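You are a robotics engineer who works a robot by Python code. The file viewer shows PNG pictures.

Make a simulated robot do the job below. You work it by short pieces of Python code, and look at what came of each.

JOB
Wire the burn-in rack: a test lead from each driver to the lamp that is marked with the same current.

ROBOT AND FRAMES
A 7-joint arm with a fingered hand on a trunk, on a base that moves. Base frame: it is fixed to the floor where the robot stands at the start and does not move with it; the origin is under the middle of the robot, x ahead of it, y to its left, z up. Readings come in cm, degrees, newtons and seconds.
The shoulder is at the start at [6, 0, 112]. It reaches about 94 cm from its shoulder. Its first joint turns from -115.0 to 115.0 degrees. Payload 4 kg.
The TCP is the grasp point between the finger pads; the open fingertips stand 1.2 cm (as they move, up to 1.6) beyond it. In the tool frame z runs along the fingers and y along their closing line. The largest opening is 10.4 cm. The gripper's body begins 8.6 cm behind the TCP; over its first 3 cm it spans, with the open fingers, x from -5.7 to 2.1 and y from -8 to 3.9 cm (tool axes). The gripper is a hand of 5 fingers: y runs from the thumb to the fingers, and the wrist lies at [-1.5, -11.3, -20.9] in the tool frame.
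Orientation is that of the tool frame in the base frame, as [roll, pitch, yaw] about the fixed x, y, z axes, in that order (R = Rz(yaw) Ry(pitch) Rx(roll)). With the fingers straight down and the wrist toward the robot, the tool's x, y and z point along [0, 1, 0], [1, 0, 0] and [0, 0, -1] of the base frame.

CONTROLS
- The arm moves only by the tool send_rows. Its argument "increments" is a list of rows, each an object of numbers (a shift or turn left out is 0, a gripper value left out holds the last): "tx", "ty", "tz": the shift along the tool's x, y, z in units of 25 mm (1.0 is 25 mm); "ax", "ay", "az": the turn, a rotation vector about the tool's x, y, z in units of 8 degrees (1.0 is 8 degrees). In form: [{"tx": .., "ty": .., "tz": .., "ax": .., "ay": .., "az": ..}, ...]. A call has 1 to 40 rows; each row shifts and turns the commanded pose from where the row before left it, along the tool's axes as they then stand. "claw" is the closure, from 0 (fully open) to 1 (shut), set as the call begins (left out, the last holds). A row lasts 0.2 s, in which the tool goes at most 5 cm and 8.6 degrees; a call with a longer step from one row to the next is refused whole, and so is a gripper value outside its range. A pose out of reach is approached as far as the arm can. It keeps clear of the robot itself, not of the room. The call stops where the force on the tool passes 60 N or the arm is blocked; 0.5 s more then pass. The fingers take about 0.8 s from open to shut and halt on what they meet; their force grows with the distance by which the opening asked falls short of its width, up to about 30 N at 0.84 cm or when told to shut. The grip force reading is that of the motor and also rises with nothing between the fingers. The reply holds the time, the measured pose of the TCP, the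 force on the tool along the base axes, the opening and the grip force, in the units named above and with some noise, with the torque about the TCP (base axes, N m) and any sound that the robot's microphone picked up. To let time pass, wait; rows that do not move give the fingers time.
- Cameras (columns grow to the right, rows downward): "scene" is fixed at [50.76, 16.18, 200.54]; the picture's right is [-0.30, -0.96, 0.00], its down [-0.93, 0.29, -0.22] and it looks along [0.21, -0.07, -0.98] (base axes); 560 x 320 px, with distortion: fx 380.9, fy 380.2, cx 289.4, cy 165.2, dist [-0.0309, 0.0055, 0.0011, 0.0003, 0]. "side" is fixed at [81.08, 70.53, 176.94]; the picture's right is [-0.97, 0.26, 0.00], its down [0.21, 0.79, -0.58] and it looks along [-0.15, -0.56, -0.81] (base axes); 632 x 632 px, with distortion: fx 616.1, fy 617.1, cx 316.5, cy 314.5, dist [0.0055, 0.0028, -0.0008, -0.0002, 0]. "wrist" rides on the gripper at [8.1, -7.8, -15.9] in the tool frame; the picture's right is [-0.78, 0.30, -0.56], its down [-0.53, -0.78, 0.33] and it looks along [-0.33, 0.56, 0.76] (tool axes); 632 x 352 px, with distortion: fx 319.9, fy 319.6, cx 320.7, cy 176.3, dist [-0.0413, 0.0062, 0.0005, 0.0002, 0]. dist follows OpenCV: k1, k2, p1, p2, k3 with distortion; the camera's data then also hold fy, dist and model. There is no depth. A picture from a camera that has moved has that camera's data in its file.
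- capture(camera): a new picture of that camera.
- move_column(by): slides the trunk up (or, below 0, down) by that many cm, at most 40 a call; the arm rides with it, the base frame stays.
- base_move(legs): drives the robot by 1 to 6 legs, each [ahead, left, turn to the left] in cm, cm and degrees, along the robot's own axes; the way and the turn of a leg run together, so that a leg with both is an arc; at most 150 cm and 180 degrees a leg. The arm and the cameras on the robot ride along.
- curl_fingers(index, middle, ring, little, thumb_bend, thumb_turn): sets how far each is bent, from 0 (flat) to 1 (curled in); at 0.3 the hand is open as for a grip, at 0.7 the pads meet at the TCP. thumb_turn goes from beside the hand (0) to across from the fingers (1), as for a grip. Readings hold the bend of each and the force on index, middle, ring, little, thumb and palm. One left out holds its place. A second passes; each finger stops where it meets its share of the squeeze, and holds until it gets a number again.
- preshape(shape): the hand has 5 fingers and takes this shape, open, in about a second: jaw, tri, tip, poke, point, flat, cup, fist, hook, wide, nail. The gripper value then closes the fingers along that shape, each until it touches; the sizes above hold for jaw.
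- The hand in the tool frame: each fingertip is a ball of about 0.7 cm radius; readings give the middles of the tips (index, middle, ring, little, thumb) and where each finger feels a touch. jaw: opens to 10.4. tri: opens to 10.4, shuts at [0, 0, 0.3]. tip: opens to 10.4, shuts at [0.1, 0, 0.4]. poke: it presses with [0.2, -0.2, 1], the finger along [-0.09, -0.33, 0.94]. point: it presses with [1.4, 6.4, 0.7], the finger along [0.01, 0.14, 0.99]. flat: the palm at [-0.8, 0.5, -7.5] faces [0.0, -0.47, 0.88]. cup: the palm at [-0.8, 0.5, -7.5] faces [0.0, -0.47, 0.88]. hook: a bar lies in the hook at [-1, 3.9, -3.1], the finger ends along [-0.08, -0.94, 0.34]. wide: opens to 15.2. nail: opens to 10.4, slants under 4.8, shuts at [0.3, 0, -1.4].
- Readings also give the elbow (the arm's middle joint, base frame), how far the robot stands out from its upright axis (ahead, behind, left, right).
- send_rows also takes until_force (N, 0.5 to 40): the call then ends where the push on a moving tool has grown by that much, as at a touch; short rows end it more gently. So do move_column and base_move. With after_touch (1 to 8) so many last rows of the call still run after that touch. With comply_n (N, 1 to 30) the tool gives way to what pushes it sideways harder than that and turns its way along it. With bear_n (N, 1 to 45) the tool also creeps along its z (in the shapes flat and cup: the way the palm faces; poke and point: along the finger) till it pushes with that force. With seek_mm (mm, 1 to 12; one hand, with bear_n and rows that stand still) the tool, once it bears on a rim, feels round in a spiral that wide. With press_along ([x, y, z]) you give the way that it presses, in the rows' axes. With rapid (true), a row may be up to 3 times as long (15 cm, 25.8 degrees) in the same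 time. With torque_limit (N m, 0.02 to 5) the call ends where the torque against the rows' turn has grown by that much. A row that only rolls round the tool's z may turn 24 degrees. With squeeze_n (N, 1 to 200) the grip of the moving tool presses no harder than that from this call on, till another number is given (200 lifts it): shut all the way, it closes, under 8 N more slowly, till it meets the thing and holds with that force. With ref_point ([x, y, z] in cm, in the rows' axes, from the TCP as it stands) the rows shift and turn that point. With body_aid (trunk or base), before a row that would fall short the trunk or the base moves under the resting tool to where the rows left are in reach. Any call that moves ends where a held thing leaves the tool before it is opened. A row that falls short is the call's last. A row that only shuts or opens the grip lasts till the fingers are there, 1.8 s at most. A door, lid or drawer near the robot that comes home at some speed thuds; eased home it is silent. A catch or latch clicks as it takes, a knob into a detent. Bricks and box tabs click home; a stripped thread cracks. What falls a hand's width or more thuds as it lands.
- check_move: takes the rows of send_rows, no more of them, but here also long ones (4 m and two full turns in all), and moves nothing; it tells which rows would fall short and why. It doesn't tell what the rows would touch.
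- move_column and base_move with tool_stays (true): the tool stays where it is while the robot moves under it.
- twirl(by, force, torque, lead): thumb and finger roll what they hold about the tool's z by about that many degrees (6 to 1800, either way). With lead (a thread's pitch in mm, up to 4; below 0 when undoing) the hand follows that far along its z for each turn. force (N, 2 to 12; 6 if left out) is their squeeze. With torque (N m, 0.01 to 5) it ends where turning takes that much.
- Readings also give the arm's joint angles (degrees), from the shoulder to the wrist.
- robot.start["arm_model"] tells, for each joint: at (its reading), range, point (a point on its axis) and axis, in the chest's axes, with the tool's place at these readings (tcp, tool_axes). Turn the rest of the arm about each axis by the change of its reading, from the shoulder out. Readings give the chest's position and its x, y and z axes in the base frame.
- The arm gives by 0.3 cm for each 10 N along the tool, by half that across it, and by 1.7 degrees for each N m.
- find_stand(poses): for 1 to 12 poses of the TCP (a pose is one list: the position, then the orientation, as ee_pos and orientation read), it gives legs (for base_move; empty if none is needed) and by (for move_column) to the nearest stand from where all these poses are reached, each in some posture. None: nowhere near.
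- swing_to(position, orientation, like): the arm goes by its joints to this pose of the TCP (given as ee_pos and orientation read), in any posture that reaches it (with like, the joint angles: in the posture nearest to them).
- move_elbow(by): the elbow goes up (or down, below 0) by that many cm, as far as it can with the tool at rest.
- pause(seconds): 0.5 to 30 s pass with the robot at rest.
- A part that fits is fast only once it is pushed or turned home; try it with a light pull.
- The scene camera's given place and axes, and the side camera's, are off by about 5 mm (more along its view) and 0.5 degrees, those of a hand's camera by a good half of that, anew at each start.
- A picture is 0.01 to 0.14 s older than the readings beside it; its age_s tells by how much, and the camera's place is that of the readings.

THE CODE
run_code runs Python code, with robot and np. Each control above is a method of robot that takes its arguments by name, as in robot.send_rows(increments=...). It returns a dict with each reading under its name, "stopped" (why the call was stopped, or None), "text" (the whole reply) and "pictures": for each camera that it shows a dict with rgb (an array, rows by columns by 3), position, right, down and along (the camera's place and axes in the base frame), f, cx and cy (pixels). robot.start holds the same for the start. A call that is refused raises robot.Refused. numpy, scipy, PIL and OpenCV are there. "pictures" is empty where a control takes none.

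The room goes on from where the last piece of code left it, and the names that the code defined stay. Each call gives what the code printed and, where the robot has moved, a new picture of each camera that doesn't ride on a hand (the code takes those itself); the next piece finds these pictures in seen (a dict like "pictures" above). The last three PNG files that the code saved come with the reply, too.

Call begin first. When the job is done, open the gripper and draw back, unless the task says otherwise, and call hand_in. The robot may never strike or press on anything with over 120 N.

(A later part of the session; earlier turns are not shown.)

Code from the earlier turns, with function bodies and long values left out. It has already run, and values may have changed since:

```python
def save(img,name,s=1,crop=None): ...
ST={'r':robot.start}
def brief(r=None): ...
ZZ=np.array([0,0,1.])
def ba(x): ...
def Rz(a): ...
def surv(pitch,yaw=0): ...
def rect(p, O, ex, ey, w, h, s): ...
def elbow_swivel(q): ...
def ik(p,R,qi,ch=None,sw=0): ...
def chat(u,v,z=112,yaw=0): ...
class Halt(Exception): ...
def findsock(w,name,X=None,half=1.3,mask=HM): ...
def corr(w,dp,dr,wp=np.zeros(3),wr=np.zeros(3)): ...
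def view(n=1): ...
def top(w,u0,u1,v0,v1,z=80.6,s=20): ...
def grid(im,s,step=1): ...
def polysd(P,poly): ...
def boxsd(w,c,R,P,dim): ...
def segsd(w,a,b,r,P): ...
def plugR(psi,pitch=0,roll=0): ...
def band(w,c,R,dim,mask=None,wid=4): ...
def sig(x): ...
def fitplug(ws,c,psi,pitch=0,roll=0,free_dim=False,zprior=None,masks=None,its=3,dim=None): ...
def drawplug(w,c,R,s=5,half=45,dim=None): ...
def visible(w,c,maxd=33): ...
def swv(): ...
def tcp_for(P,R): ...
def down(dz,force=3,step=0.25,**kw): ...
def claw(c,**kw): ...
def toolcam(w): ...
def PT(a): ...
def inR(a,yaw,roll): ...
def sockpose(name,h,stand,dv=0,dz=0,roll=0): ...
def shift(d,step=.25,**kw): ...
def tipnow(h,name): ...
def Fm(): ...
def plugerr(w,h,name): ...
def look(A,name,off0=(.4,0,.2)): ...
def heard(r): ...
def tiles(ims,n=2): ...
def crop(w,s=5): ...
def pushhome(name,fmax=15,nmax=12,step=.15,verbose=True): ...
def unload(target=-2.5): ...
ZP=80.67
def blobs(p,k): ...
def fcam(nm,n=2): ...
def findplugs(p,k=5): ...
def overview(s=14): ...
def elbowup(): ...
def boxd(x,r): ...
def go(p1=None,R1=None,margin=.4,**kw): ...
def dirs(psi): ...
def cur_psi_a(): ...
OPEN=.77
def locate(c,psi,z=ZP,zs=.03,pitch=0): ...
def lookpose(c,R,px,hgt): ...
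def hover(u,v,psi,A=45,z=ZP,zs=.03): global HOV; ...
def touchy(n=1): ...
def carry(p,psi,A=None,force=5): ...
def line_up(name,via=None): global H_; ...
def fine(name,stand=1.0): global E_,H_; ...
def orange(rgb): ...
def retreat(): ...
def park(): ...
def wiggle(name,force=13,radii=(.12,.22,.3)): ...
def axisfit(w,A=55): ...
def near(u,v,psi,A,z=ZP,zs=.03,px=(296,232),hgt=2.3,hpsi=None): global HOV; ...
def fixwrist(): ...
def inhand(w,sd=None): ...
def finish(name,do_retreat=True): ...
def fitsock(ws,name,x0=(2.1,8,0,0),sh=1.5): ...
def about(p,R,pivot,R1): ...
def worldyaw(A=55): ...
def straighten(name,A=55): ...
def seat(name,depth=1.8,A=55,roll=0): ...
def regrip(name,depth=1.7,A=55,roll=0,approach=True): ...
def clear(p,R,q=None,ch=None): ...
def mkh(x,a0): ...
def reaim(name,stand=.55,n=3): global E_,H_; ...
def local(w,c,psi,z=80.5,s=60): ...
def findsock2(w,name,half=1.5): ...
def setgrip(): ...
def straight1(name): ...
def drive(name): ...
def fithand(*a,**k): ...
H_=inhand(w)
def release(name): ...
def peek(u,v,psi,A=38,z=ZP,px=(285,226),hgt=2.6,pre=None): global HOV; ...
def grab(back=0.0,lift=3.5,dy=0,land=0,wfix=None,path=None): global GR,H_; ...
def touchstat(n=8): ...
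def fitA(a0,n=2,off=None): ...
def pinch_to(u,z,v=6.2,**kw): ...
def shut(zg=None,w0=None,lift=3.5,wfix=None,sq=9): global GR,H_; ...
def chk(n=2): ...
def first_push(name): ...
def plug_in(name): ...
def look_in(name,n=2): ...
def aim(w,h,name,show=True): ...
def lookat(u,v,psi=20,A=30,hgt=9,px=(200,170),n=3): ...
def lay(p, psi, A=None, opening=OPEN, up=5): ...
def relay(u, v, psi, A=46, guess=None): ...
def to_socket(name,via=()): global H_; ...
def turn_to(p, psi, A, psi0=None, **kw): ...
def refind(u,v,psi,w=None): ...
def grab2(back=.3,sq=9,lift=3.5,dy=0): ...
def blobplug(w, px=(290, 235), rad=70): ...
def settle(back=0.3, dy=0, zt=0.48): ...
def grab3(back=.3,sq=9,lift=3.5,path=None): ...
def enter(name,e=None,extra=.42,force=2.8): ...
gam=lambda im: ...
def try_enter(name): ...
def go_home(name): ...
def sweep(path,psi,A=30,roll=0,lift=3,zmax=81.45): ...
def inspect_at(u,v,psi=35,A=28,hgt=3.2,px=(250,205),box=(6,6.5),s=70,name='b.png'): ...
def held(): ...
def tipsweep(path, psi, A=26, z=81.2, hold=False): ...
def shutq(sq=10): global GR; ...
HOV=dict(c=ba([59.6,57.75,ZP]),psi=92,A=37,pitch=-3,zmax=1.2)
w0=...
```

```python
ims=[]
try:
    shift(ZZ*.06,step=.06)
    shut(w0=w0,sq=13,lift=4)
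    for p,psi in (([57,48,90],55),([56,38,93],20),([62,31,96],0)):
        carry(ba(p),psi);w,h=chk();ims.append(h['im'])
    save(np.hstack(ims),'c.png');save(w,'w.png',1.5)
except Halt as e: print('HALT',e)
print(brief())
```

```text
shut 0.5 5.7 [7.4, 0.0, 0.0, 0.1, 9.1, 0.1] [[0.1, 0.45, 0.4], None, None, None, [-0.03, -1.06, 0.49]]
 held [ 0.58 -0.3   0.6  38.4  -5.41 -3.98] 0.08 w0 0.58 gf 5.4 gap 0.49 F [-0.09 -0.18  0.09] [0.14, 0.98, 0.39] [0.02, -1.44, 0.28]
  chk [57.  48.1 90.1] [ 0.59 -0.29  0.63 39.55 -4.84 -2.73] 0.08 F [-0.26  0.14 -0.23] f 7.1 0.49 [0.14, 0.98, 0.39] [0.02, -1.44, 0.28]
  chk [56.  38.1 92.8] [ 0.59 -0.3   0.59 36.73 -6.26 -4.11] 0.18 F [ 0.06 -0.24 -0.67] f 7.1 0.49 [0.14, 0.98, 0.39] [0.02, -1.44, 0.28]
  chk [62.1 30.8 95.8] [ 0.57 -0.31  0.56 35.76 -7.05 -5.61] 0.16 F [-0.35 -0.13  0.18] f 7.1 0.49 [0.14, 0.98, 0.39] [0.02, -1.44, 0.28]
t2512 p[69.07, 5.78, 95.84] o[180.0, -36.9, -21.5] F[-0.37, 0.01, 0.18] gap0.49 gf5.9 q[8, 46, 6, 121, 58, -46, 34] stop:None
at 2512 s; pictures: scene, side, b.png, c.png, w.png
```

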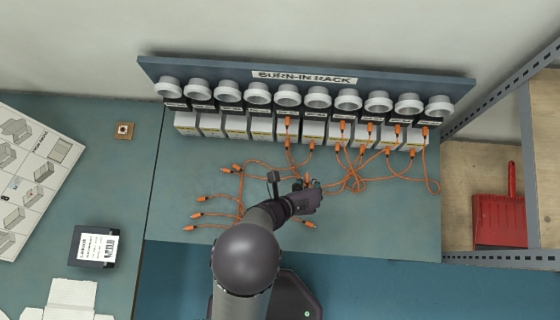

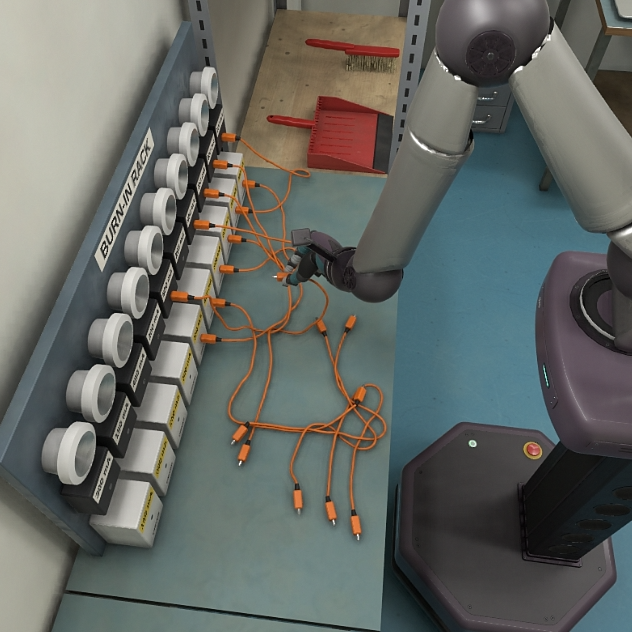

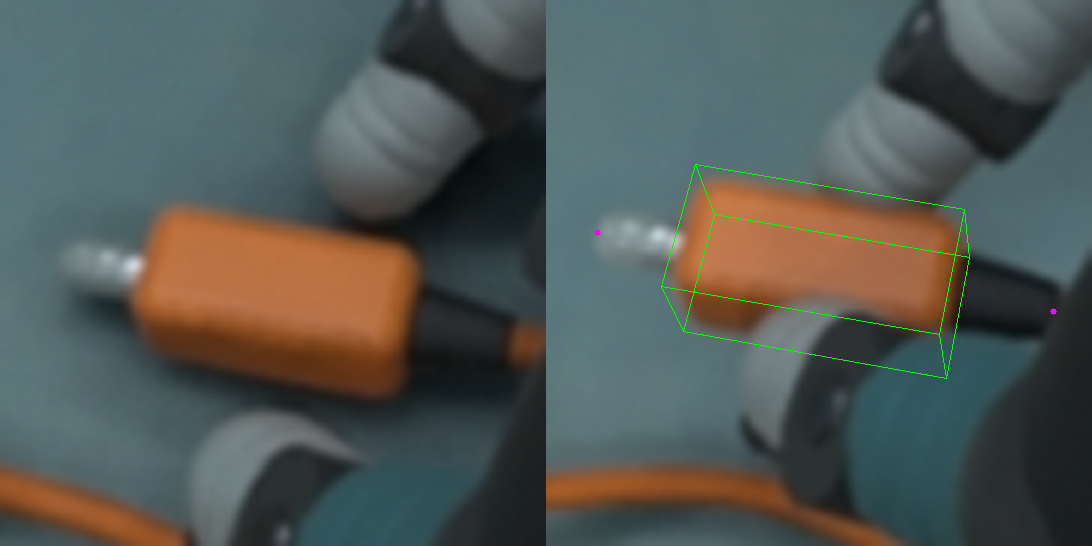

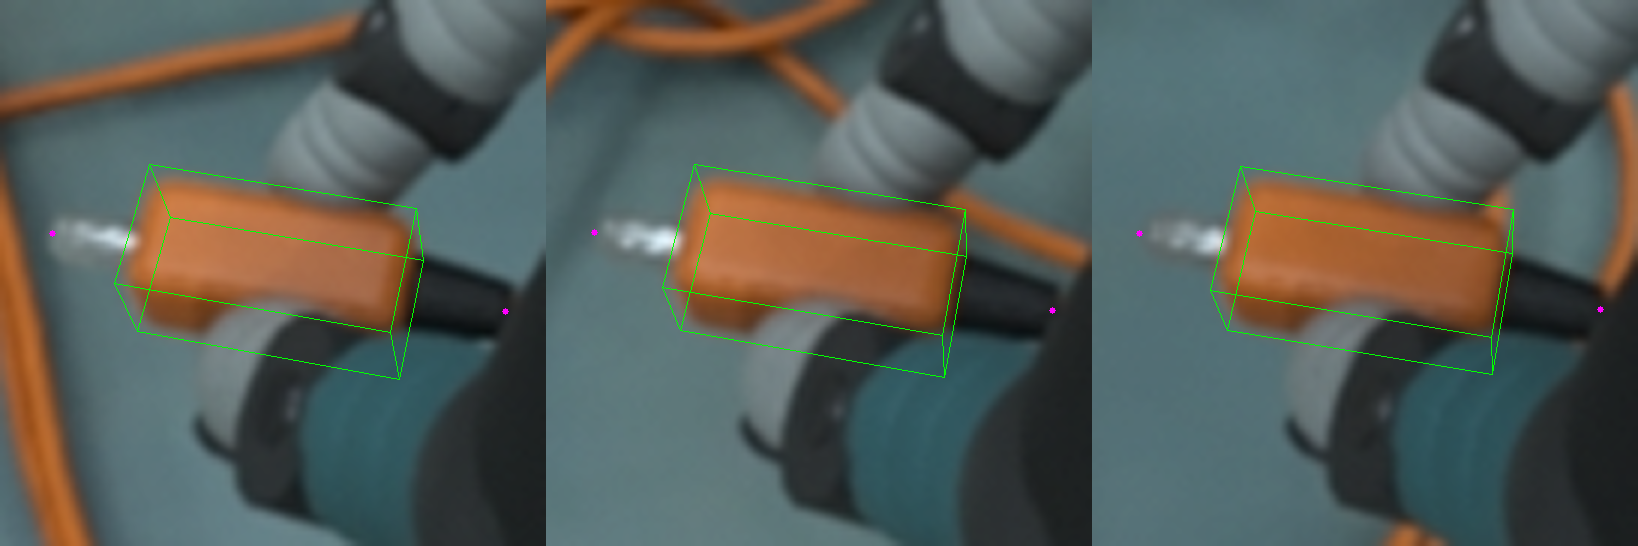

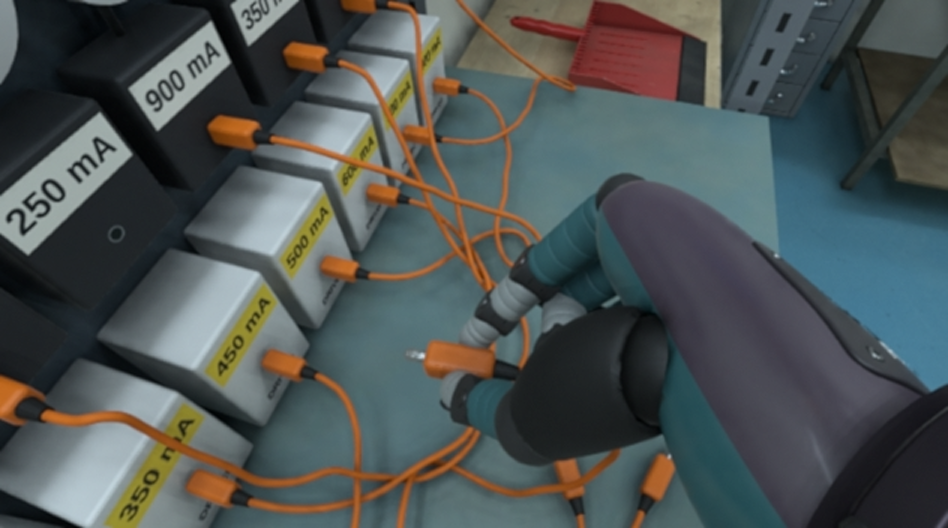

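```python
try:
    GR['A']=38
    to_socket('L6')
    if H_['rms']<.15: h=try_enter('L6')
except Halt as e: print('HALT',e)
```

```text
chk [74.2 30.2 97. ] [ 0.61 -0.29  0.62 36.98 -2.85 -3.81] 0.08 F [ 0.23  0.13 -0.1 ] f 7.0 0.5 [0.14, 0.98, 0.39] [0.13, -1.47, 0.28]
 b [ 0.59 -0.3   0.59 37.05 -2.82 -3.99] 0.08
 c [ 0.59 -0.3   0.59 36.47 -2.79 -4.97] 0.08 aim [ 1.16 -0.08  0.09] 0.98 [-1.44  0.52] F [0.36 0.07 0.03] t2521 p[81.73, -0.14, 96.86] o[-179.7, -37.1, -24.7] F[0.36, -0.07, 0.03] gap0.50 gf5.8 q[6, 55, 6, 92, 82, -40, 6] stop:None 5
  reaim [0.53 0.02 0.03] side -0.01 0.98
 enter depth 0.18 [0.33 0.05 0.07] F [-2.35  0.31 -0.41] [] 
 in [ 0.5  -0.23  0.6  38.71 -5.48 -3.28] 0.09 centre [-2.15 -0.14  0.06] yaw 2.5 pitch -1.6 tcp [-2.66 -0.34  0.66] F [-2.62 -0.58 -0.24] f 14.1
at 2526 s; pictures: scene, side, a.png, w.png, b.png
```

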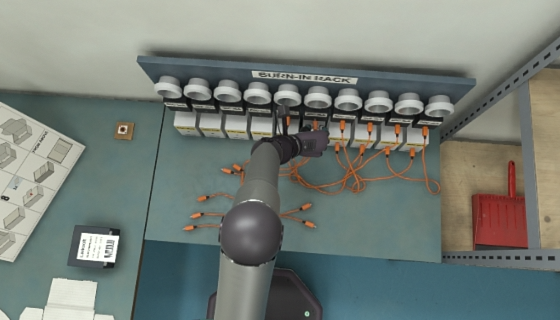

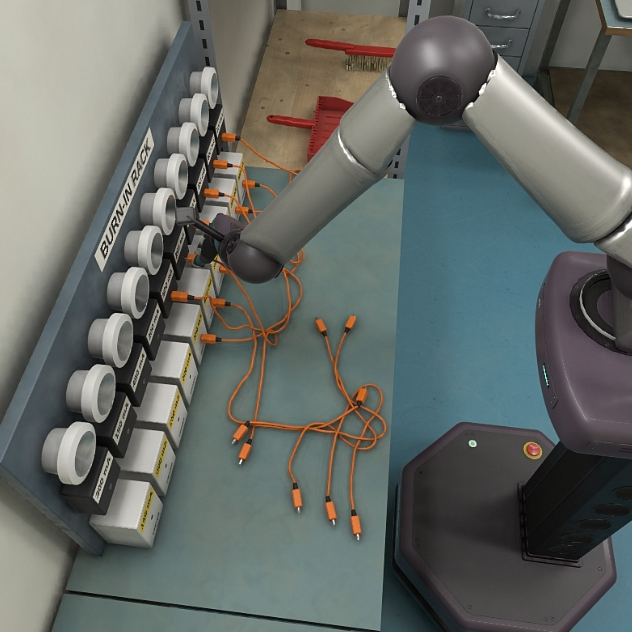

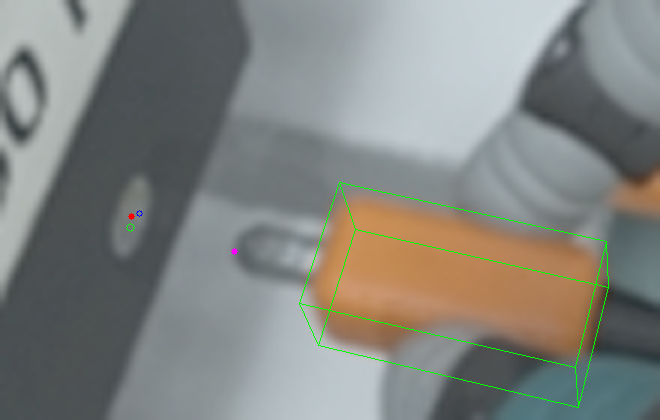

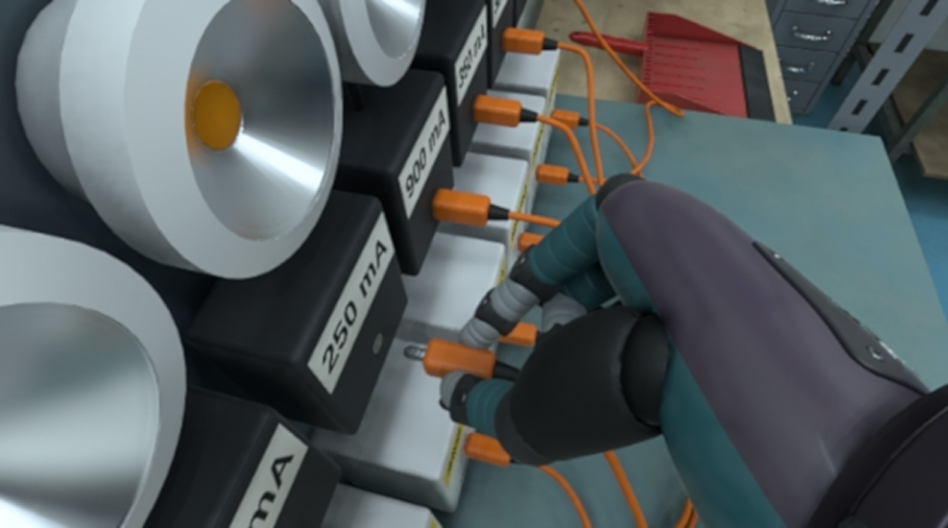

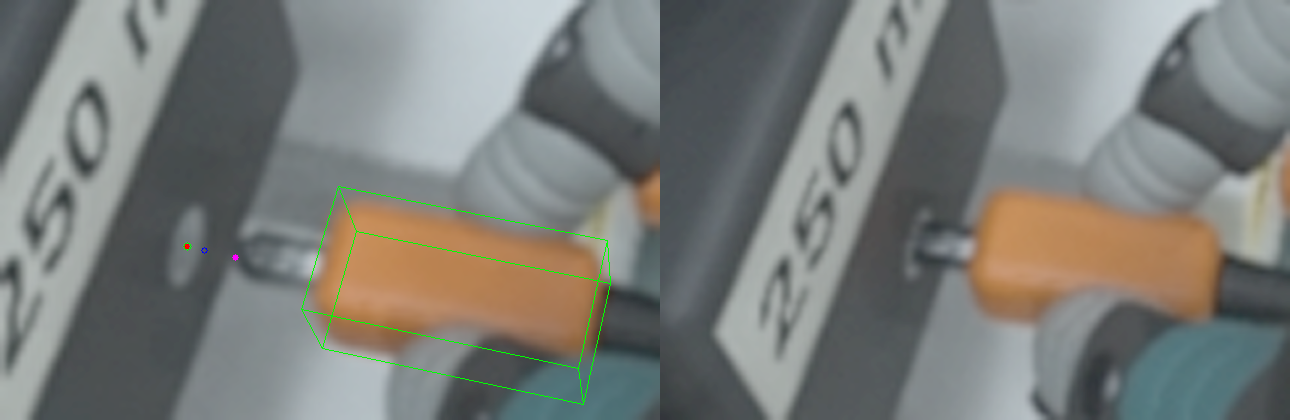

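```python
try: go_home('L6')
except Halt as e: print('HALT',e)
```

```text
push [(-7.3, 0.1, 0.3, -2.22), (-9.6, -0.2, 1.2, -2.27)]
 in [ 0.41 -0.24  0.59 36.88 -5.62 -4.33] 0.1 centre [-1.85 -0.18 -0.03] yaw 2.6 pitch 0.2 tcp [-2.28 -0.4   0.56] F [-9.38  0.45  1.03] f 15.9
 wiggle 0.1 [-8.96  2.26  0.8 ] [-1.96 -0.23  0.66] ['heard: snap'] None
   [ 0.47 -0.24  0.55 34.32 -5.85 -2.73] 0.11 centre [-1.47 -0.04  0.11] yaw 0.0 pitch 2.2 [-9.03  1.7   1.33] 24.3 [ 0.01 -1.15  0.3 ]
L6 SNAP
at 2545 s; pictures: scene, side, b.png, c.png
```

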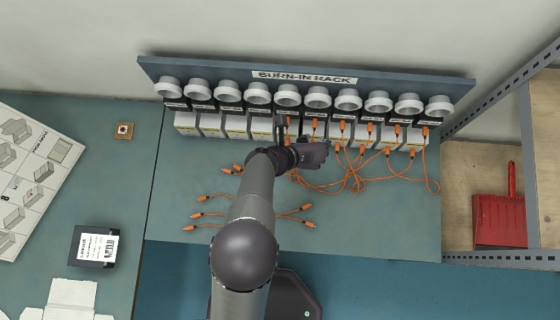

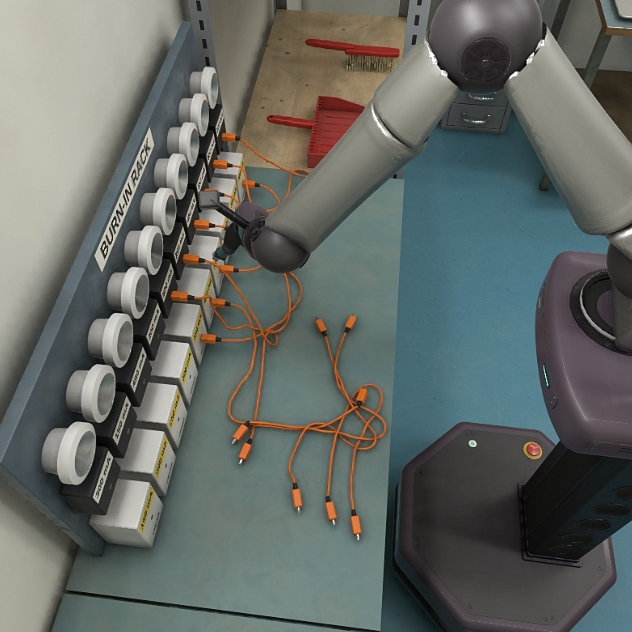

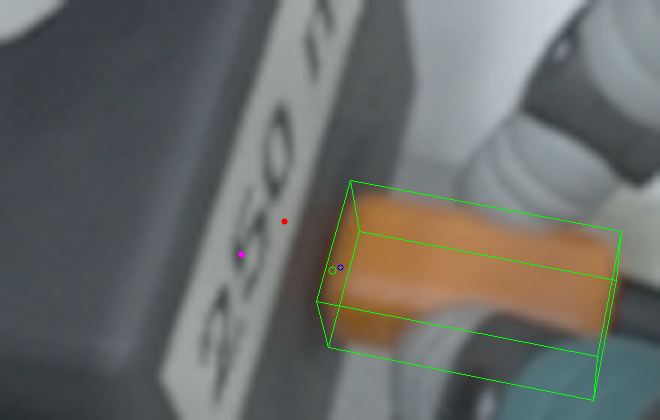

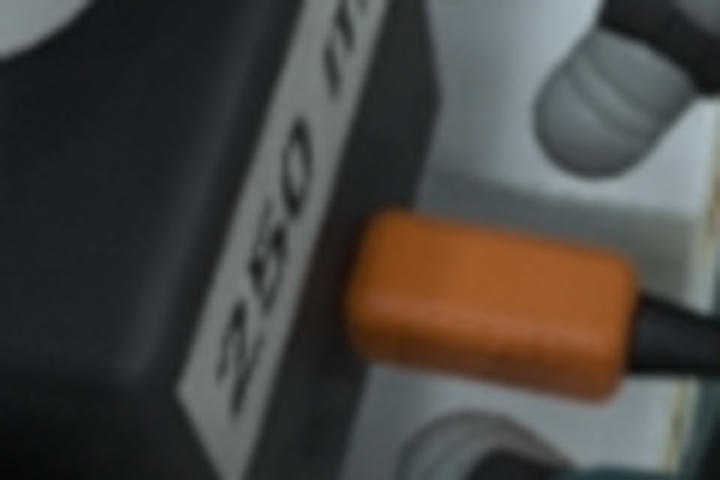

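```python
go(ba([62,36,103]),fix=False,quiet=True,until_force=5)
w=lookat(63,53,psi=60,A=20,hgt=7,px=(215,190));save(top(w,54,74,44,68,z=80.4,s=42),'a.png')
w=lookat(51,50,psi=-10,A=15,hgt=7,px=(215,215));save(top(w,42,58,38,62,z=80.4,s=45),'b.png');print(brief())
park();pl=overview()
```

```text
t2568 p[60.97, 32.3, 87.72] o[179.7, -15.0, -31.5] F[-0.09, 0.37, 0.11] gap2.94 gf0.1 q[-28, 55, 13, 119, 116, -52, 23] stop:None
0:(46.8,66.7,102) 1:(50.8,65.0,110) 2:(56.4,63.6,106) 3:(65.9,56.9,80) 4:(67.3,53.7,67) 5:(47.6,44.2,-95) 6:(76.8,35.9,-6) 7:(56.4,30.7,-62) 8:(50.8,29.2,-107) 9:(76.9,19.3,-12) 10:(76.8,11.0,-4)
at 2576 s; pictures: scene, side, a.png, b.png, ov.png
```

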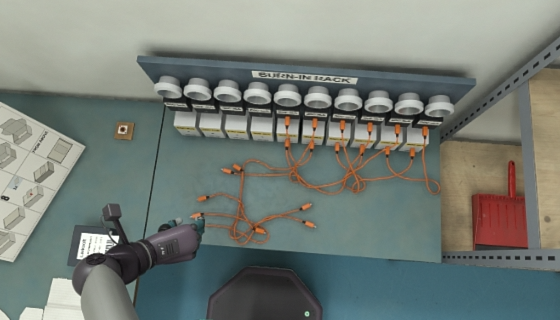

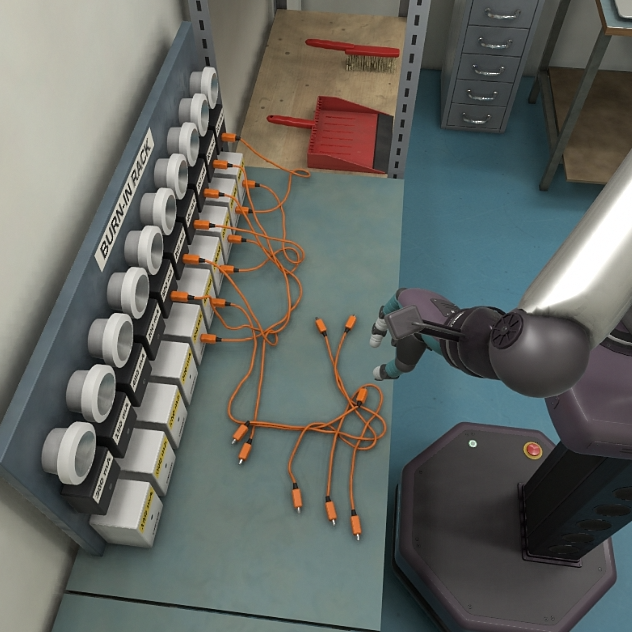

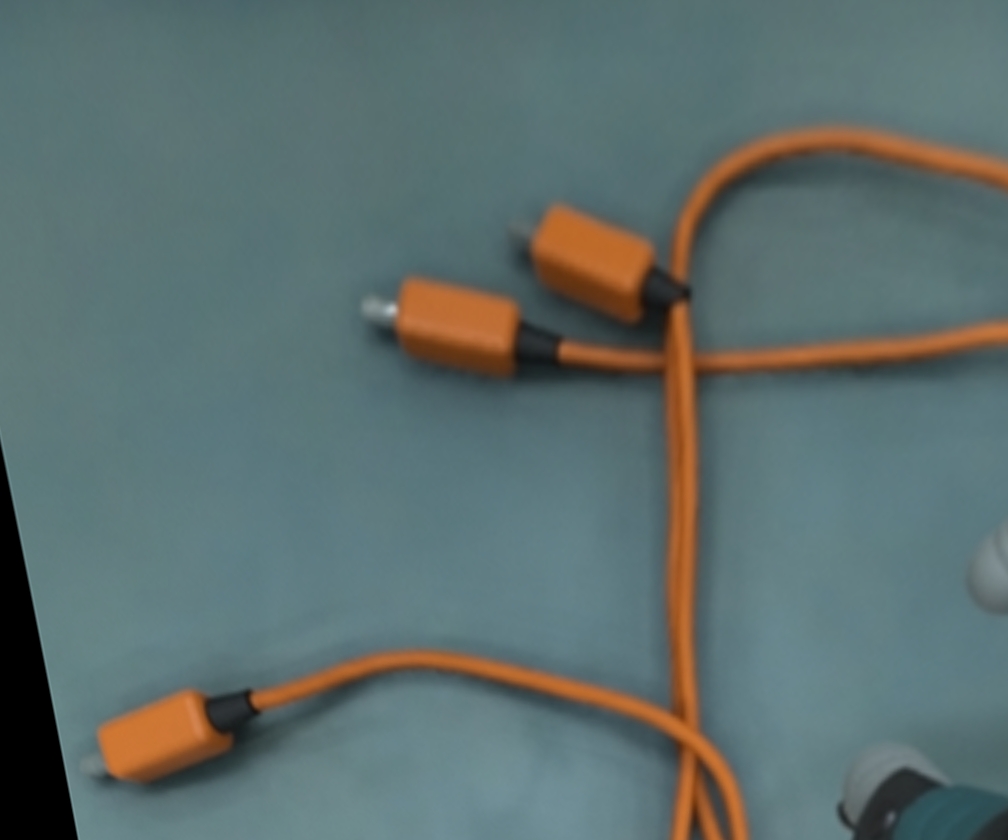

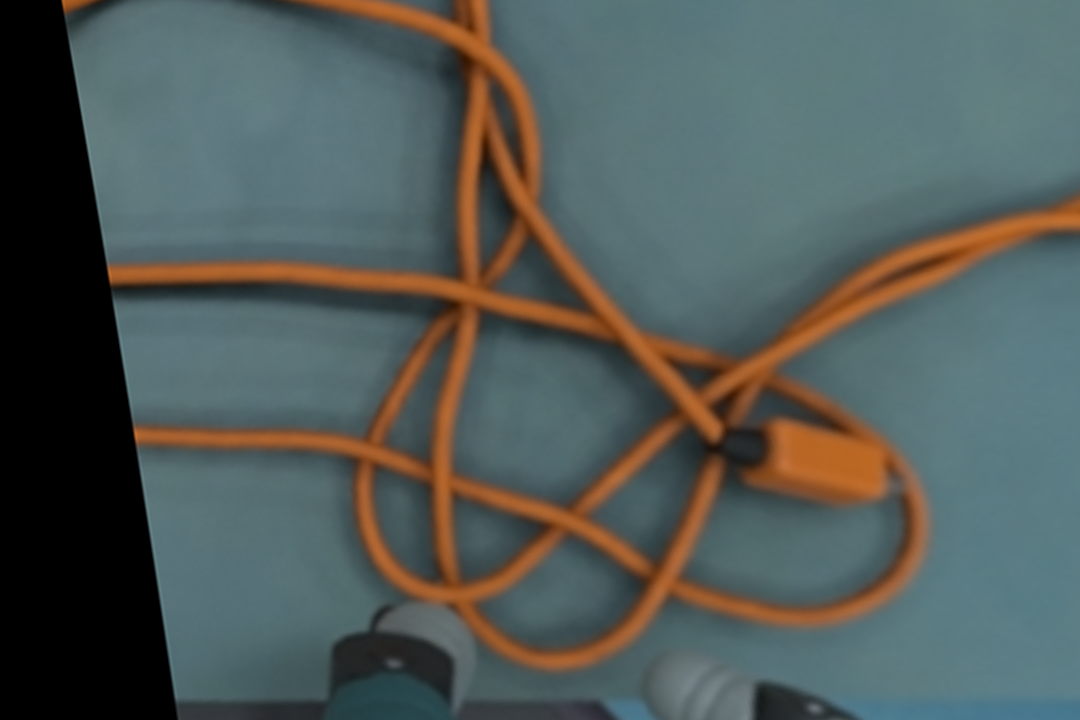

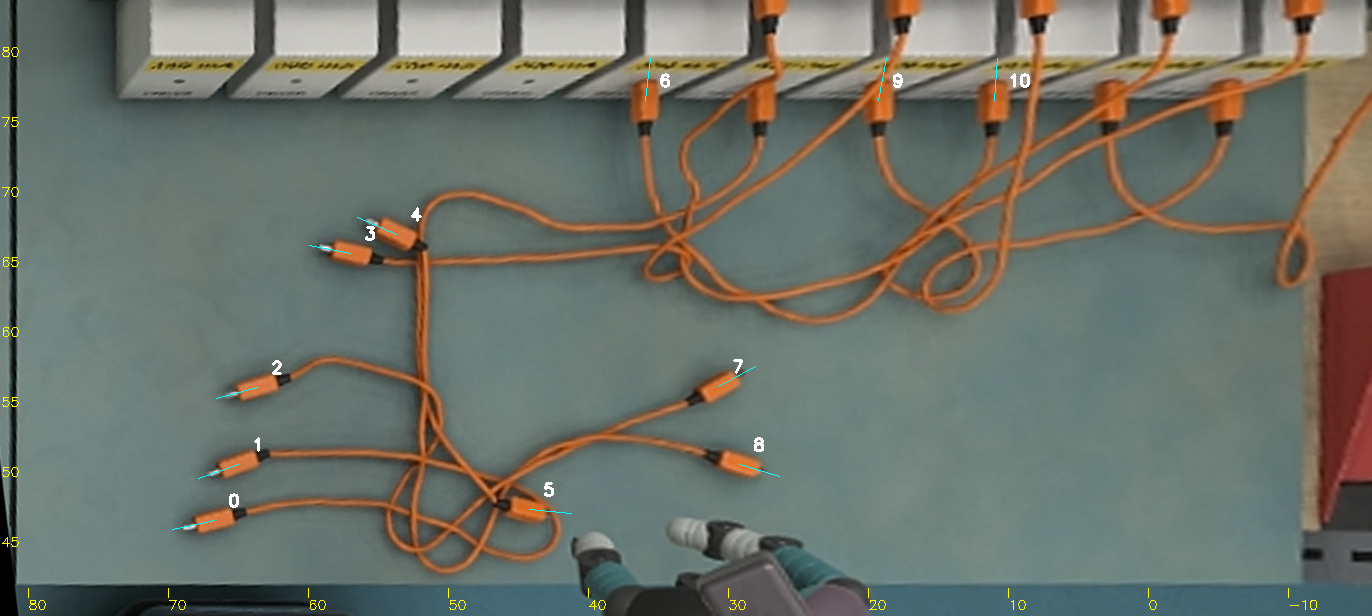

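```python
try:
    elbowup()
    x=peek(67.3,53.7,67,A=36,hgt=3.0,px=(270,218),pre=[63,52,93])
    w=inspect_at(67,54.5,psi=67,A=36,px=(262,212))
except Halt as e: print('HALT',e)
```

```text
peek [67.4  53.71 80.67 62.43 -6.94 -0.13] 0.11 [518] t2585 p[78.14, 23.44, 84.2] o[180.0, -36.3, 45.5] F[0.23, 0.12, -0.04] gap2.94 gf0.1 q[6, 68, 4, 111, -17, -48, 46] stop:None 5 (np.float64(6.004013355306768), 'table', 8)
at 2586 s; pictures: scene, side, a.png, w.png, b.png
```

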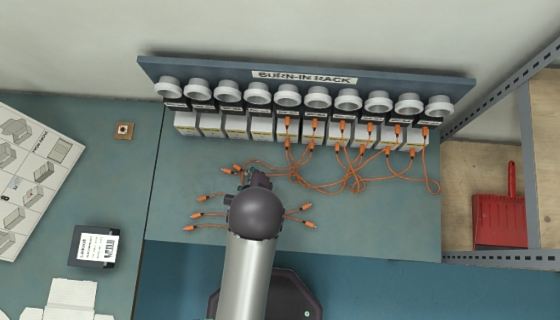

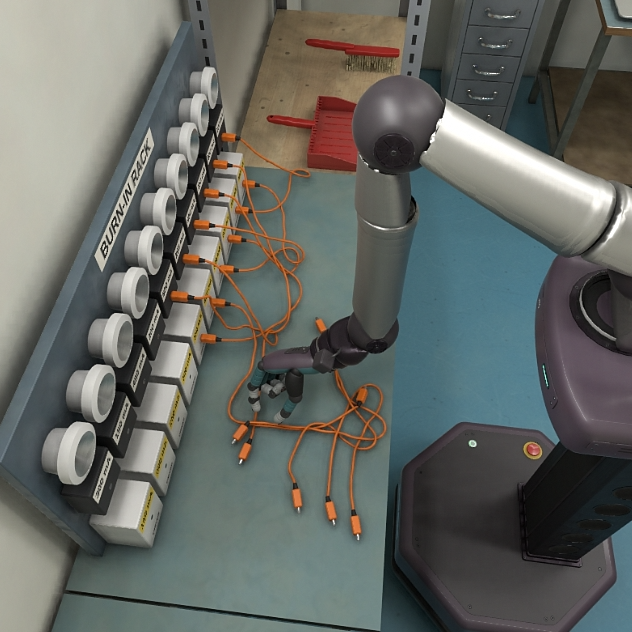

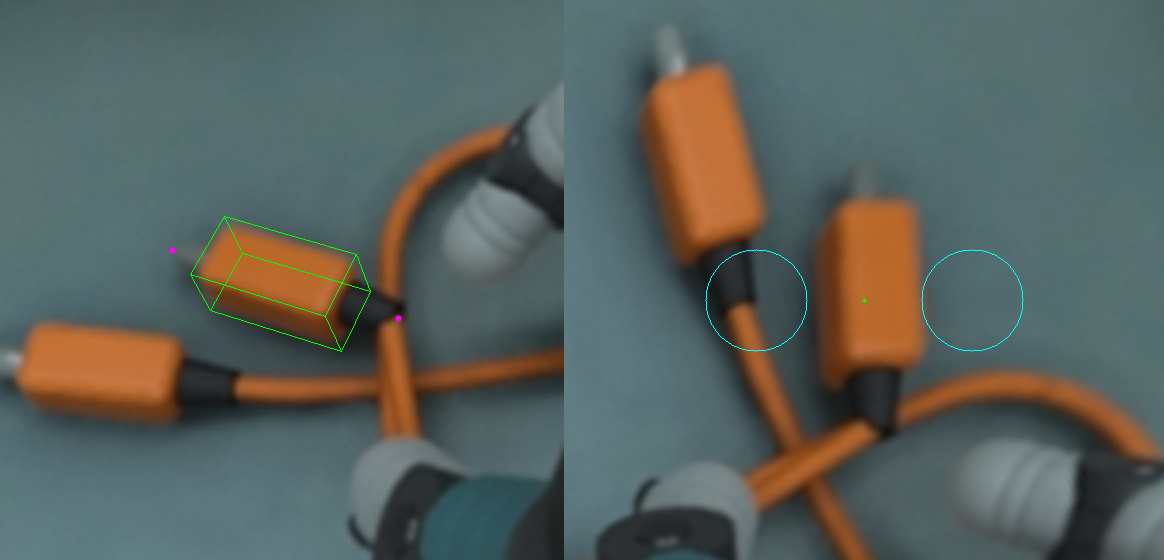

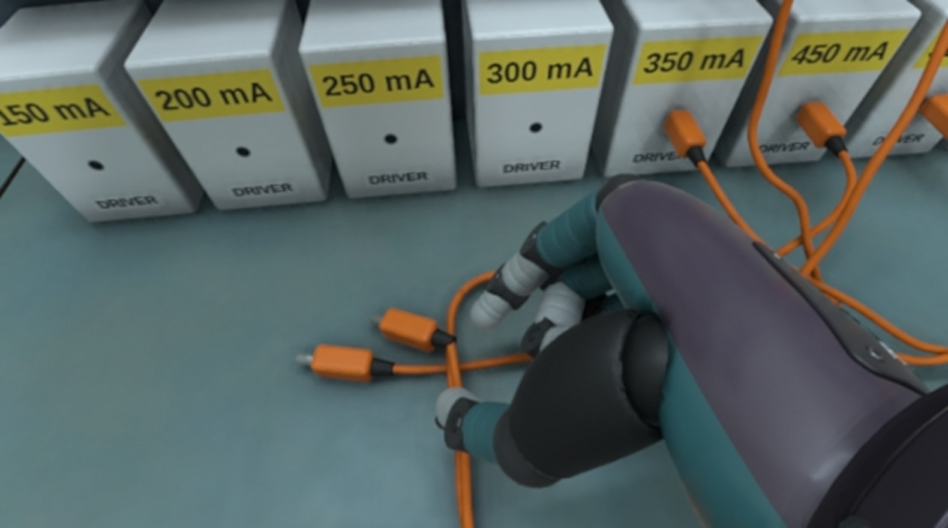

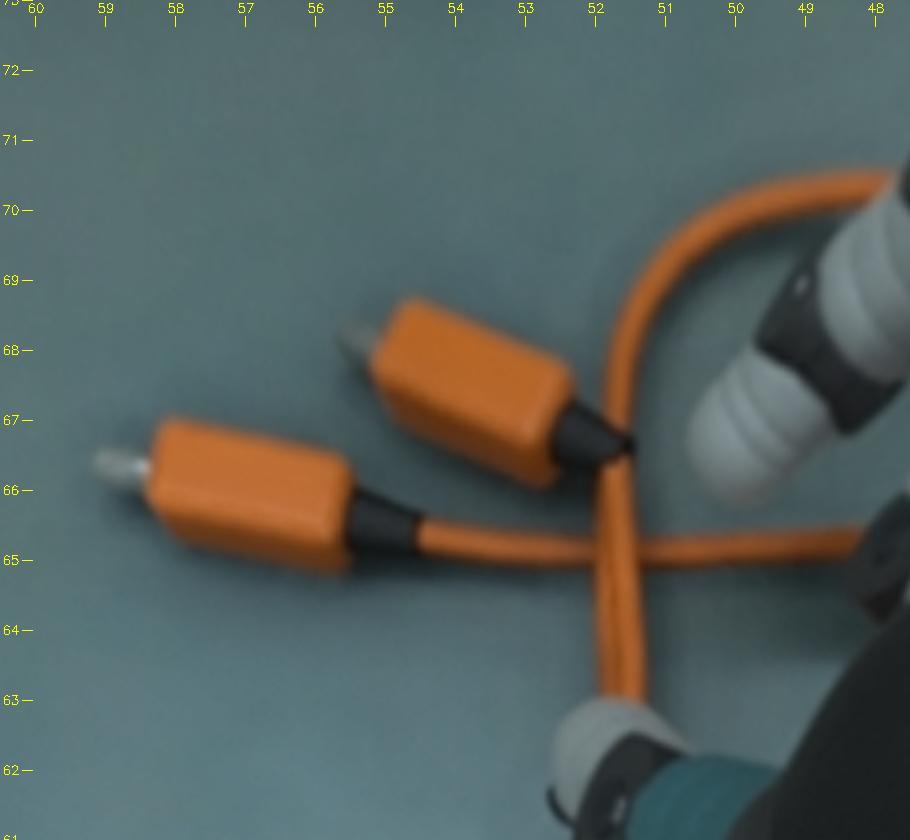

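```python
import inspect
print(brief(),HOV)
w=view(2);save(w,'w.png',2)
```

```text
t2586 p[77.29, 24.08, 84.01] o[179.6, -35.9, 45.8] F[0.0, 0.15, 0.0] gap2.94 gf0.2 q[6, 68, 4, 113, -16, -49, 45] stop:None {'c': array([82.44, 25.12, 80.67]), 'psi': np.float64(62.43070744667815), 'A': 36, 'pitch': np.float64(-6.9417198805800355)}
at 2587 s; pictures: scene, side, w.png
```

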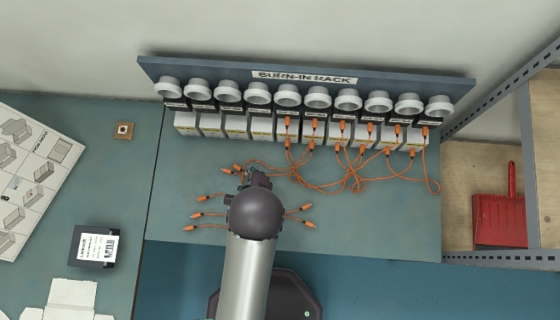

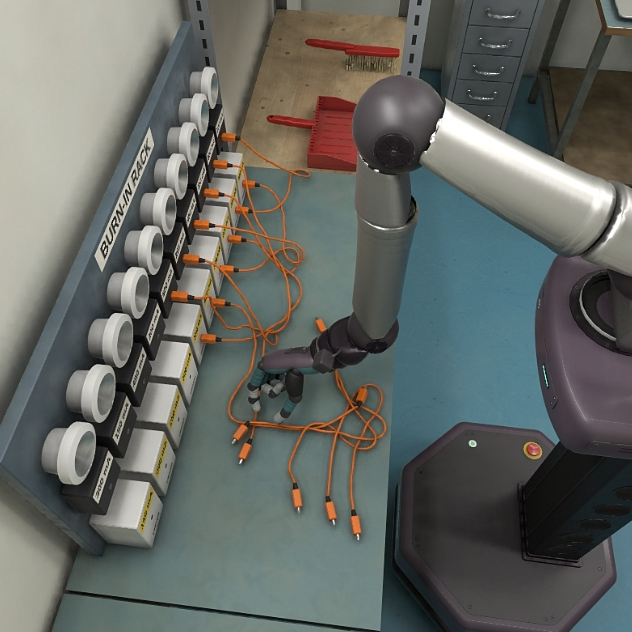

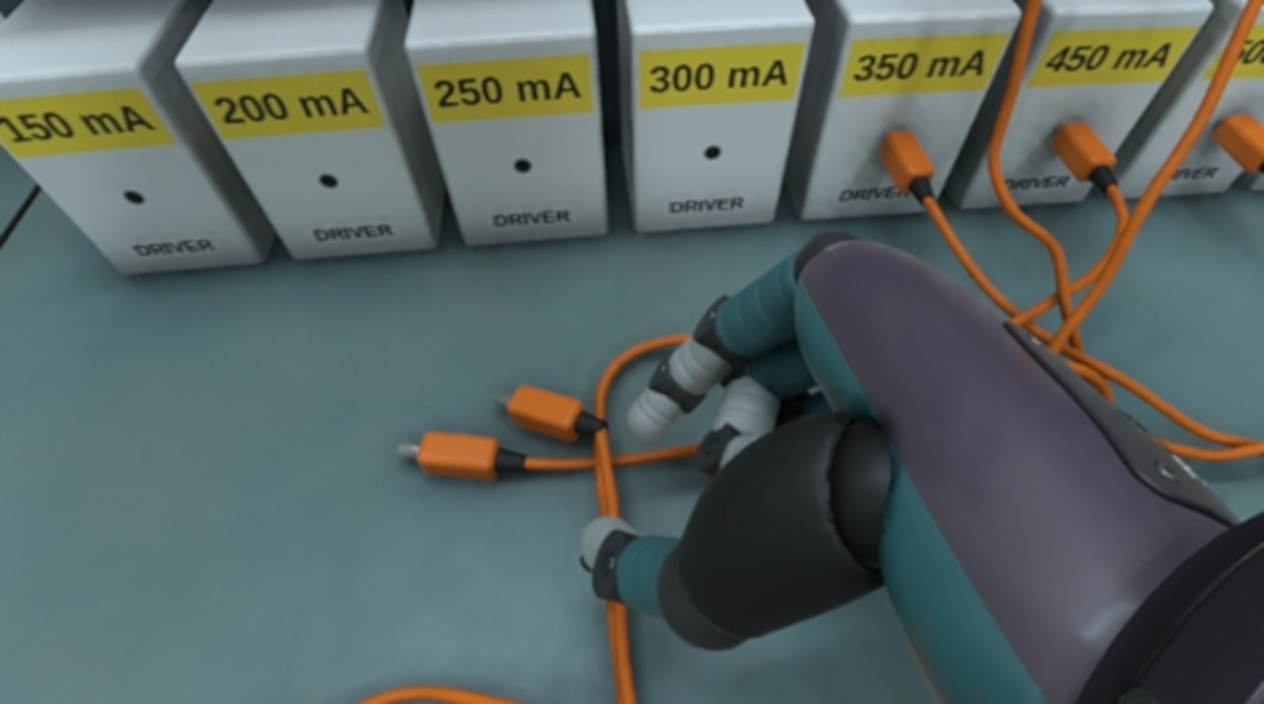

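```python
claw(OPEN)
grab(path=[(3.6,1.3),(3.4,-.9),(.5,-.6),(-.3,0)])
```

```text
down z 81.27 [0.1, 0.0, 0.1, 0.1, 0.6, 0.1] [None, None, None, None, [-0.45, -2.27, 1.16]]
 at [67.12 53.   81.46] [0.0, 0.0, 0.0, 0.1, 0.1, 0.0]
at 2603 s; pictures: scene, side, w.png
```

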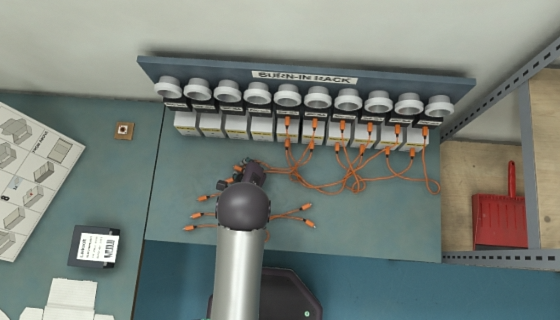

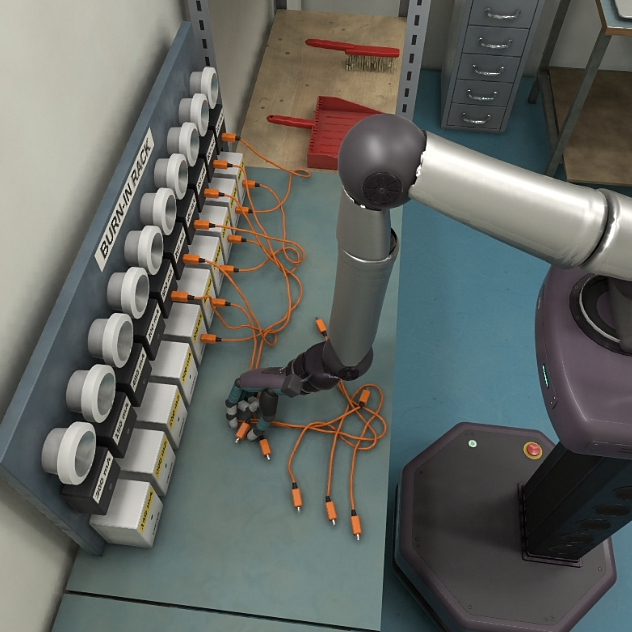

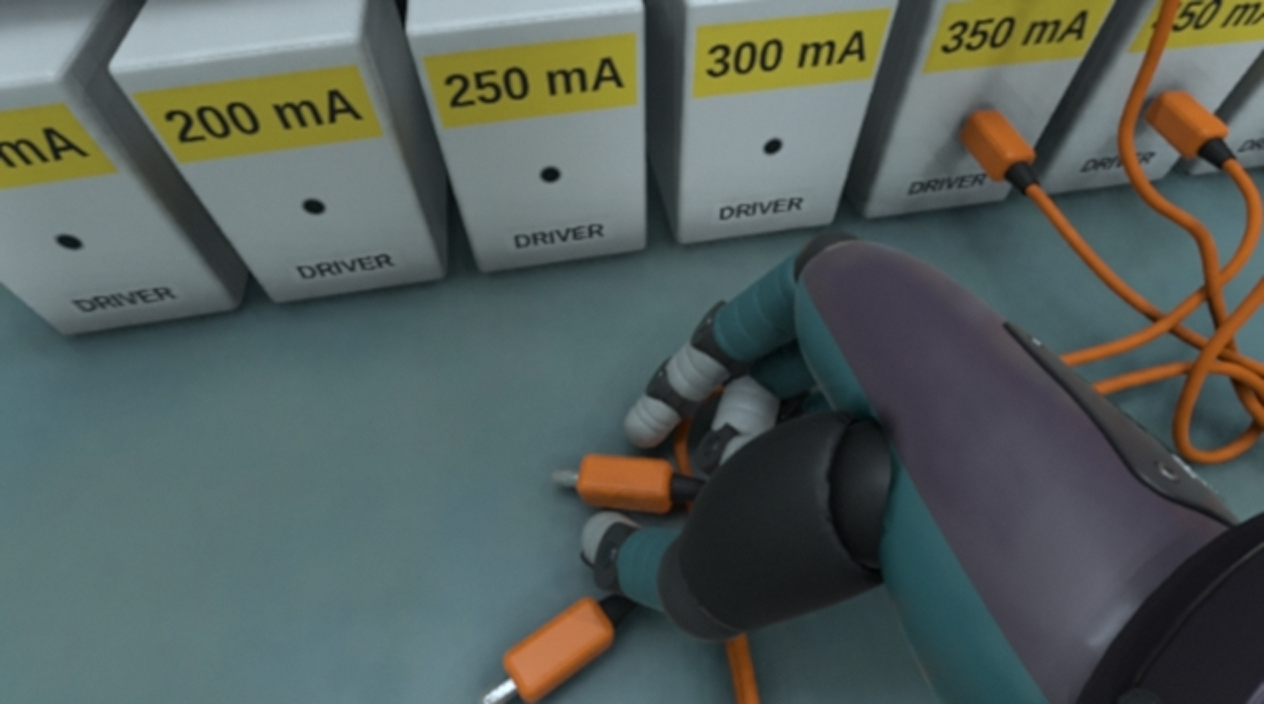

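```python
w0=settle(.4);shut(w0=w0,sq=13,lift=3.0);save(view(1),'w.png',1.5)
```

```text
bottom z 81.26 [66.91 53.36 80.67 69.8  -9.14 -0.57] 0.08 err -0.37 -0.29 [0.1, 0.0, 0.1, 0.1, 1.1, 0.0]
  bottom z 81.26 [67.03 53.4  80.67 68.58 -8.68 -1.57] 0.09 err 0.08 0.16 [0.0, 0.0, 0.0, 0.0, 2.2, 0.1]
 shut 0.83 6.2 [4.7, 0.1, 0.0, 0.1, 5.9, 0.0] [[-0.02, 0.44, 0.46], None, None, None, [0.12, -1.04, 0.57]]
 held [  0.53  -0.15   0.59  40.12 -11.13  -2.95] 0.12 w0 0.59 gf 6.2 gap 0.82 F [-0.29  0.02 -0.01] [0.09, 0.98, 0.43] [0.15, -1.36, 0.31]
at 2611 s; pictures: scene, side, b.png, w.png
```

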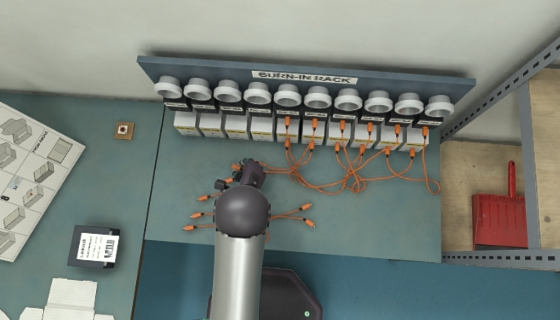

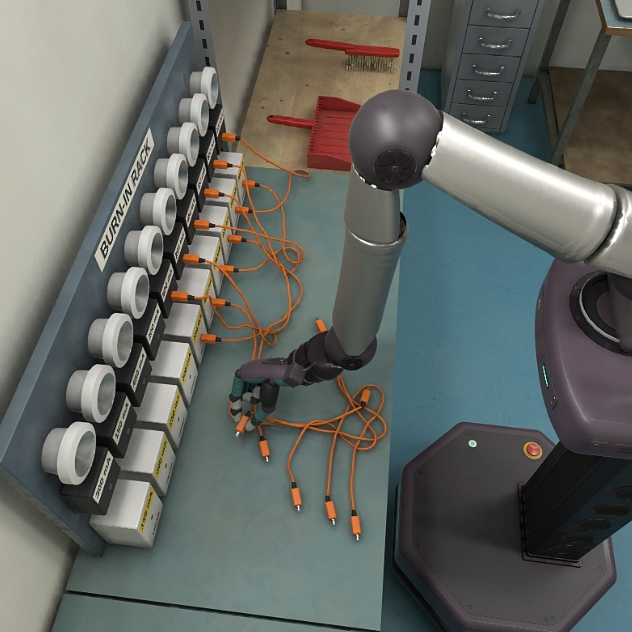

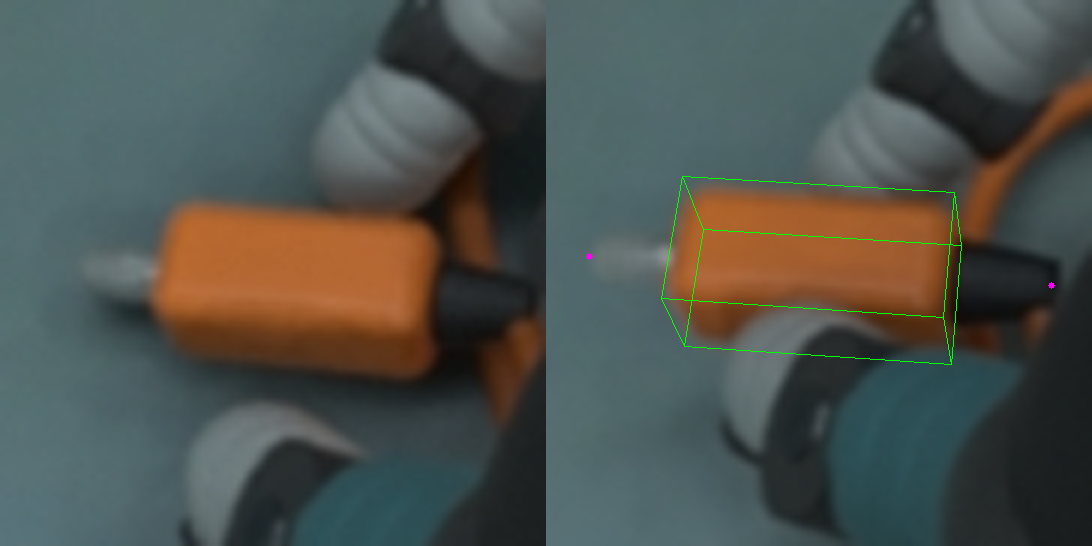

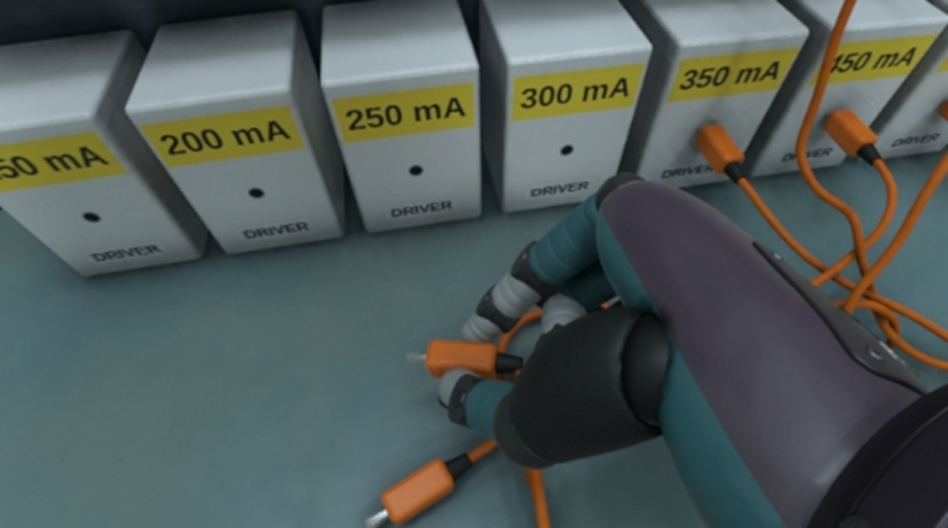

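```python
GR['A']=40
carry(ba([67.5,50,84.5]),30);w,h=chk()
carry(ba([69,47,84.8]),0);w,h=chk();save(w,'w.png',1.5);save(h['im'],'b.png')
```

```text
chk [67.5 49.9 84.6] [ 0.57 -0.16  0.54 43.1  -9.34  0.85] 0.12 F [-0.16  0.15 -0.34] f 4.7 0.83 [0.09, 0.98, 0.43] [0.15, -1.36, 0.31]
  chk [68.8 47.  84.8] [ 0.56 -0.14  0.55 42.25 -9.27 -1.76] 0.09 F [-0.01  0.03 -0.69] f 4.7 0.83 [0.09, 0.98, 0.43] [0.15, -1.36, 0.31]
at 2617 s; pictures: scene, side, w.png, b.png
```

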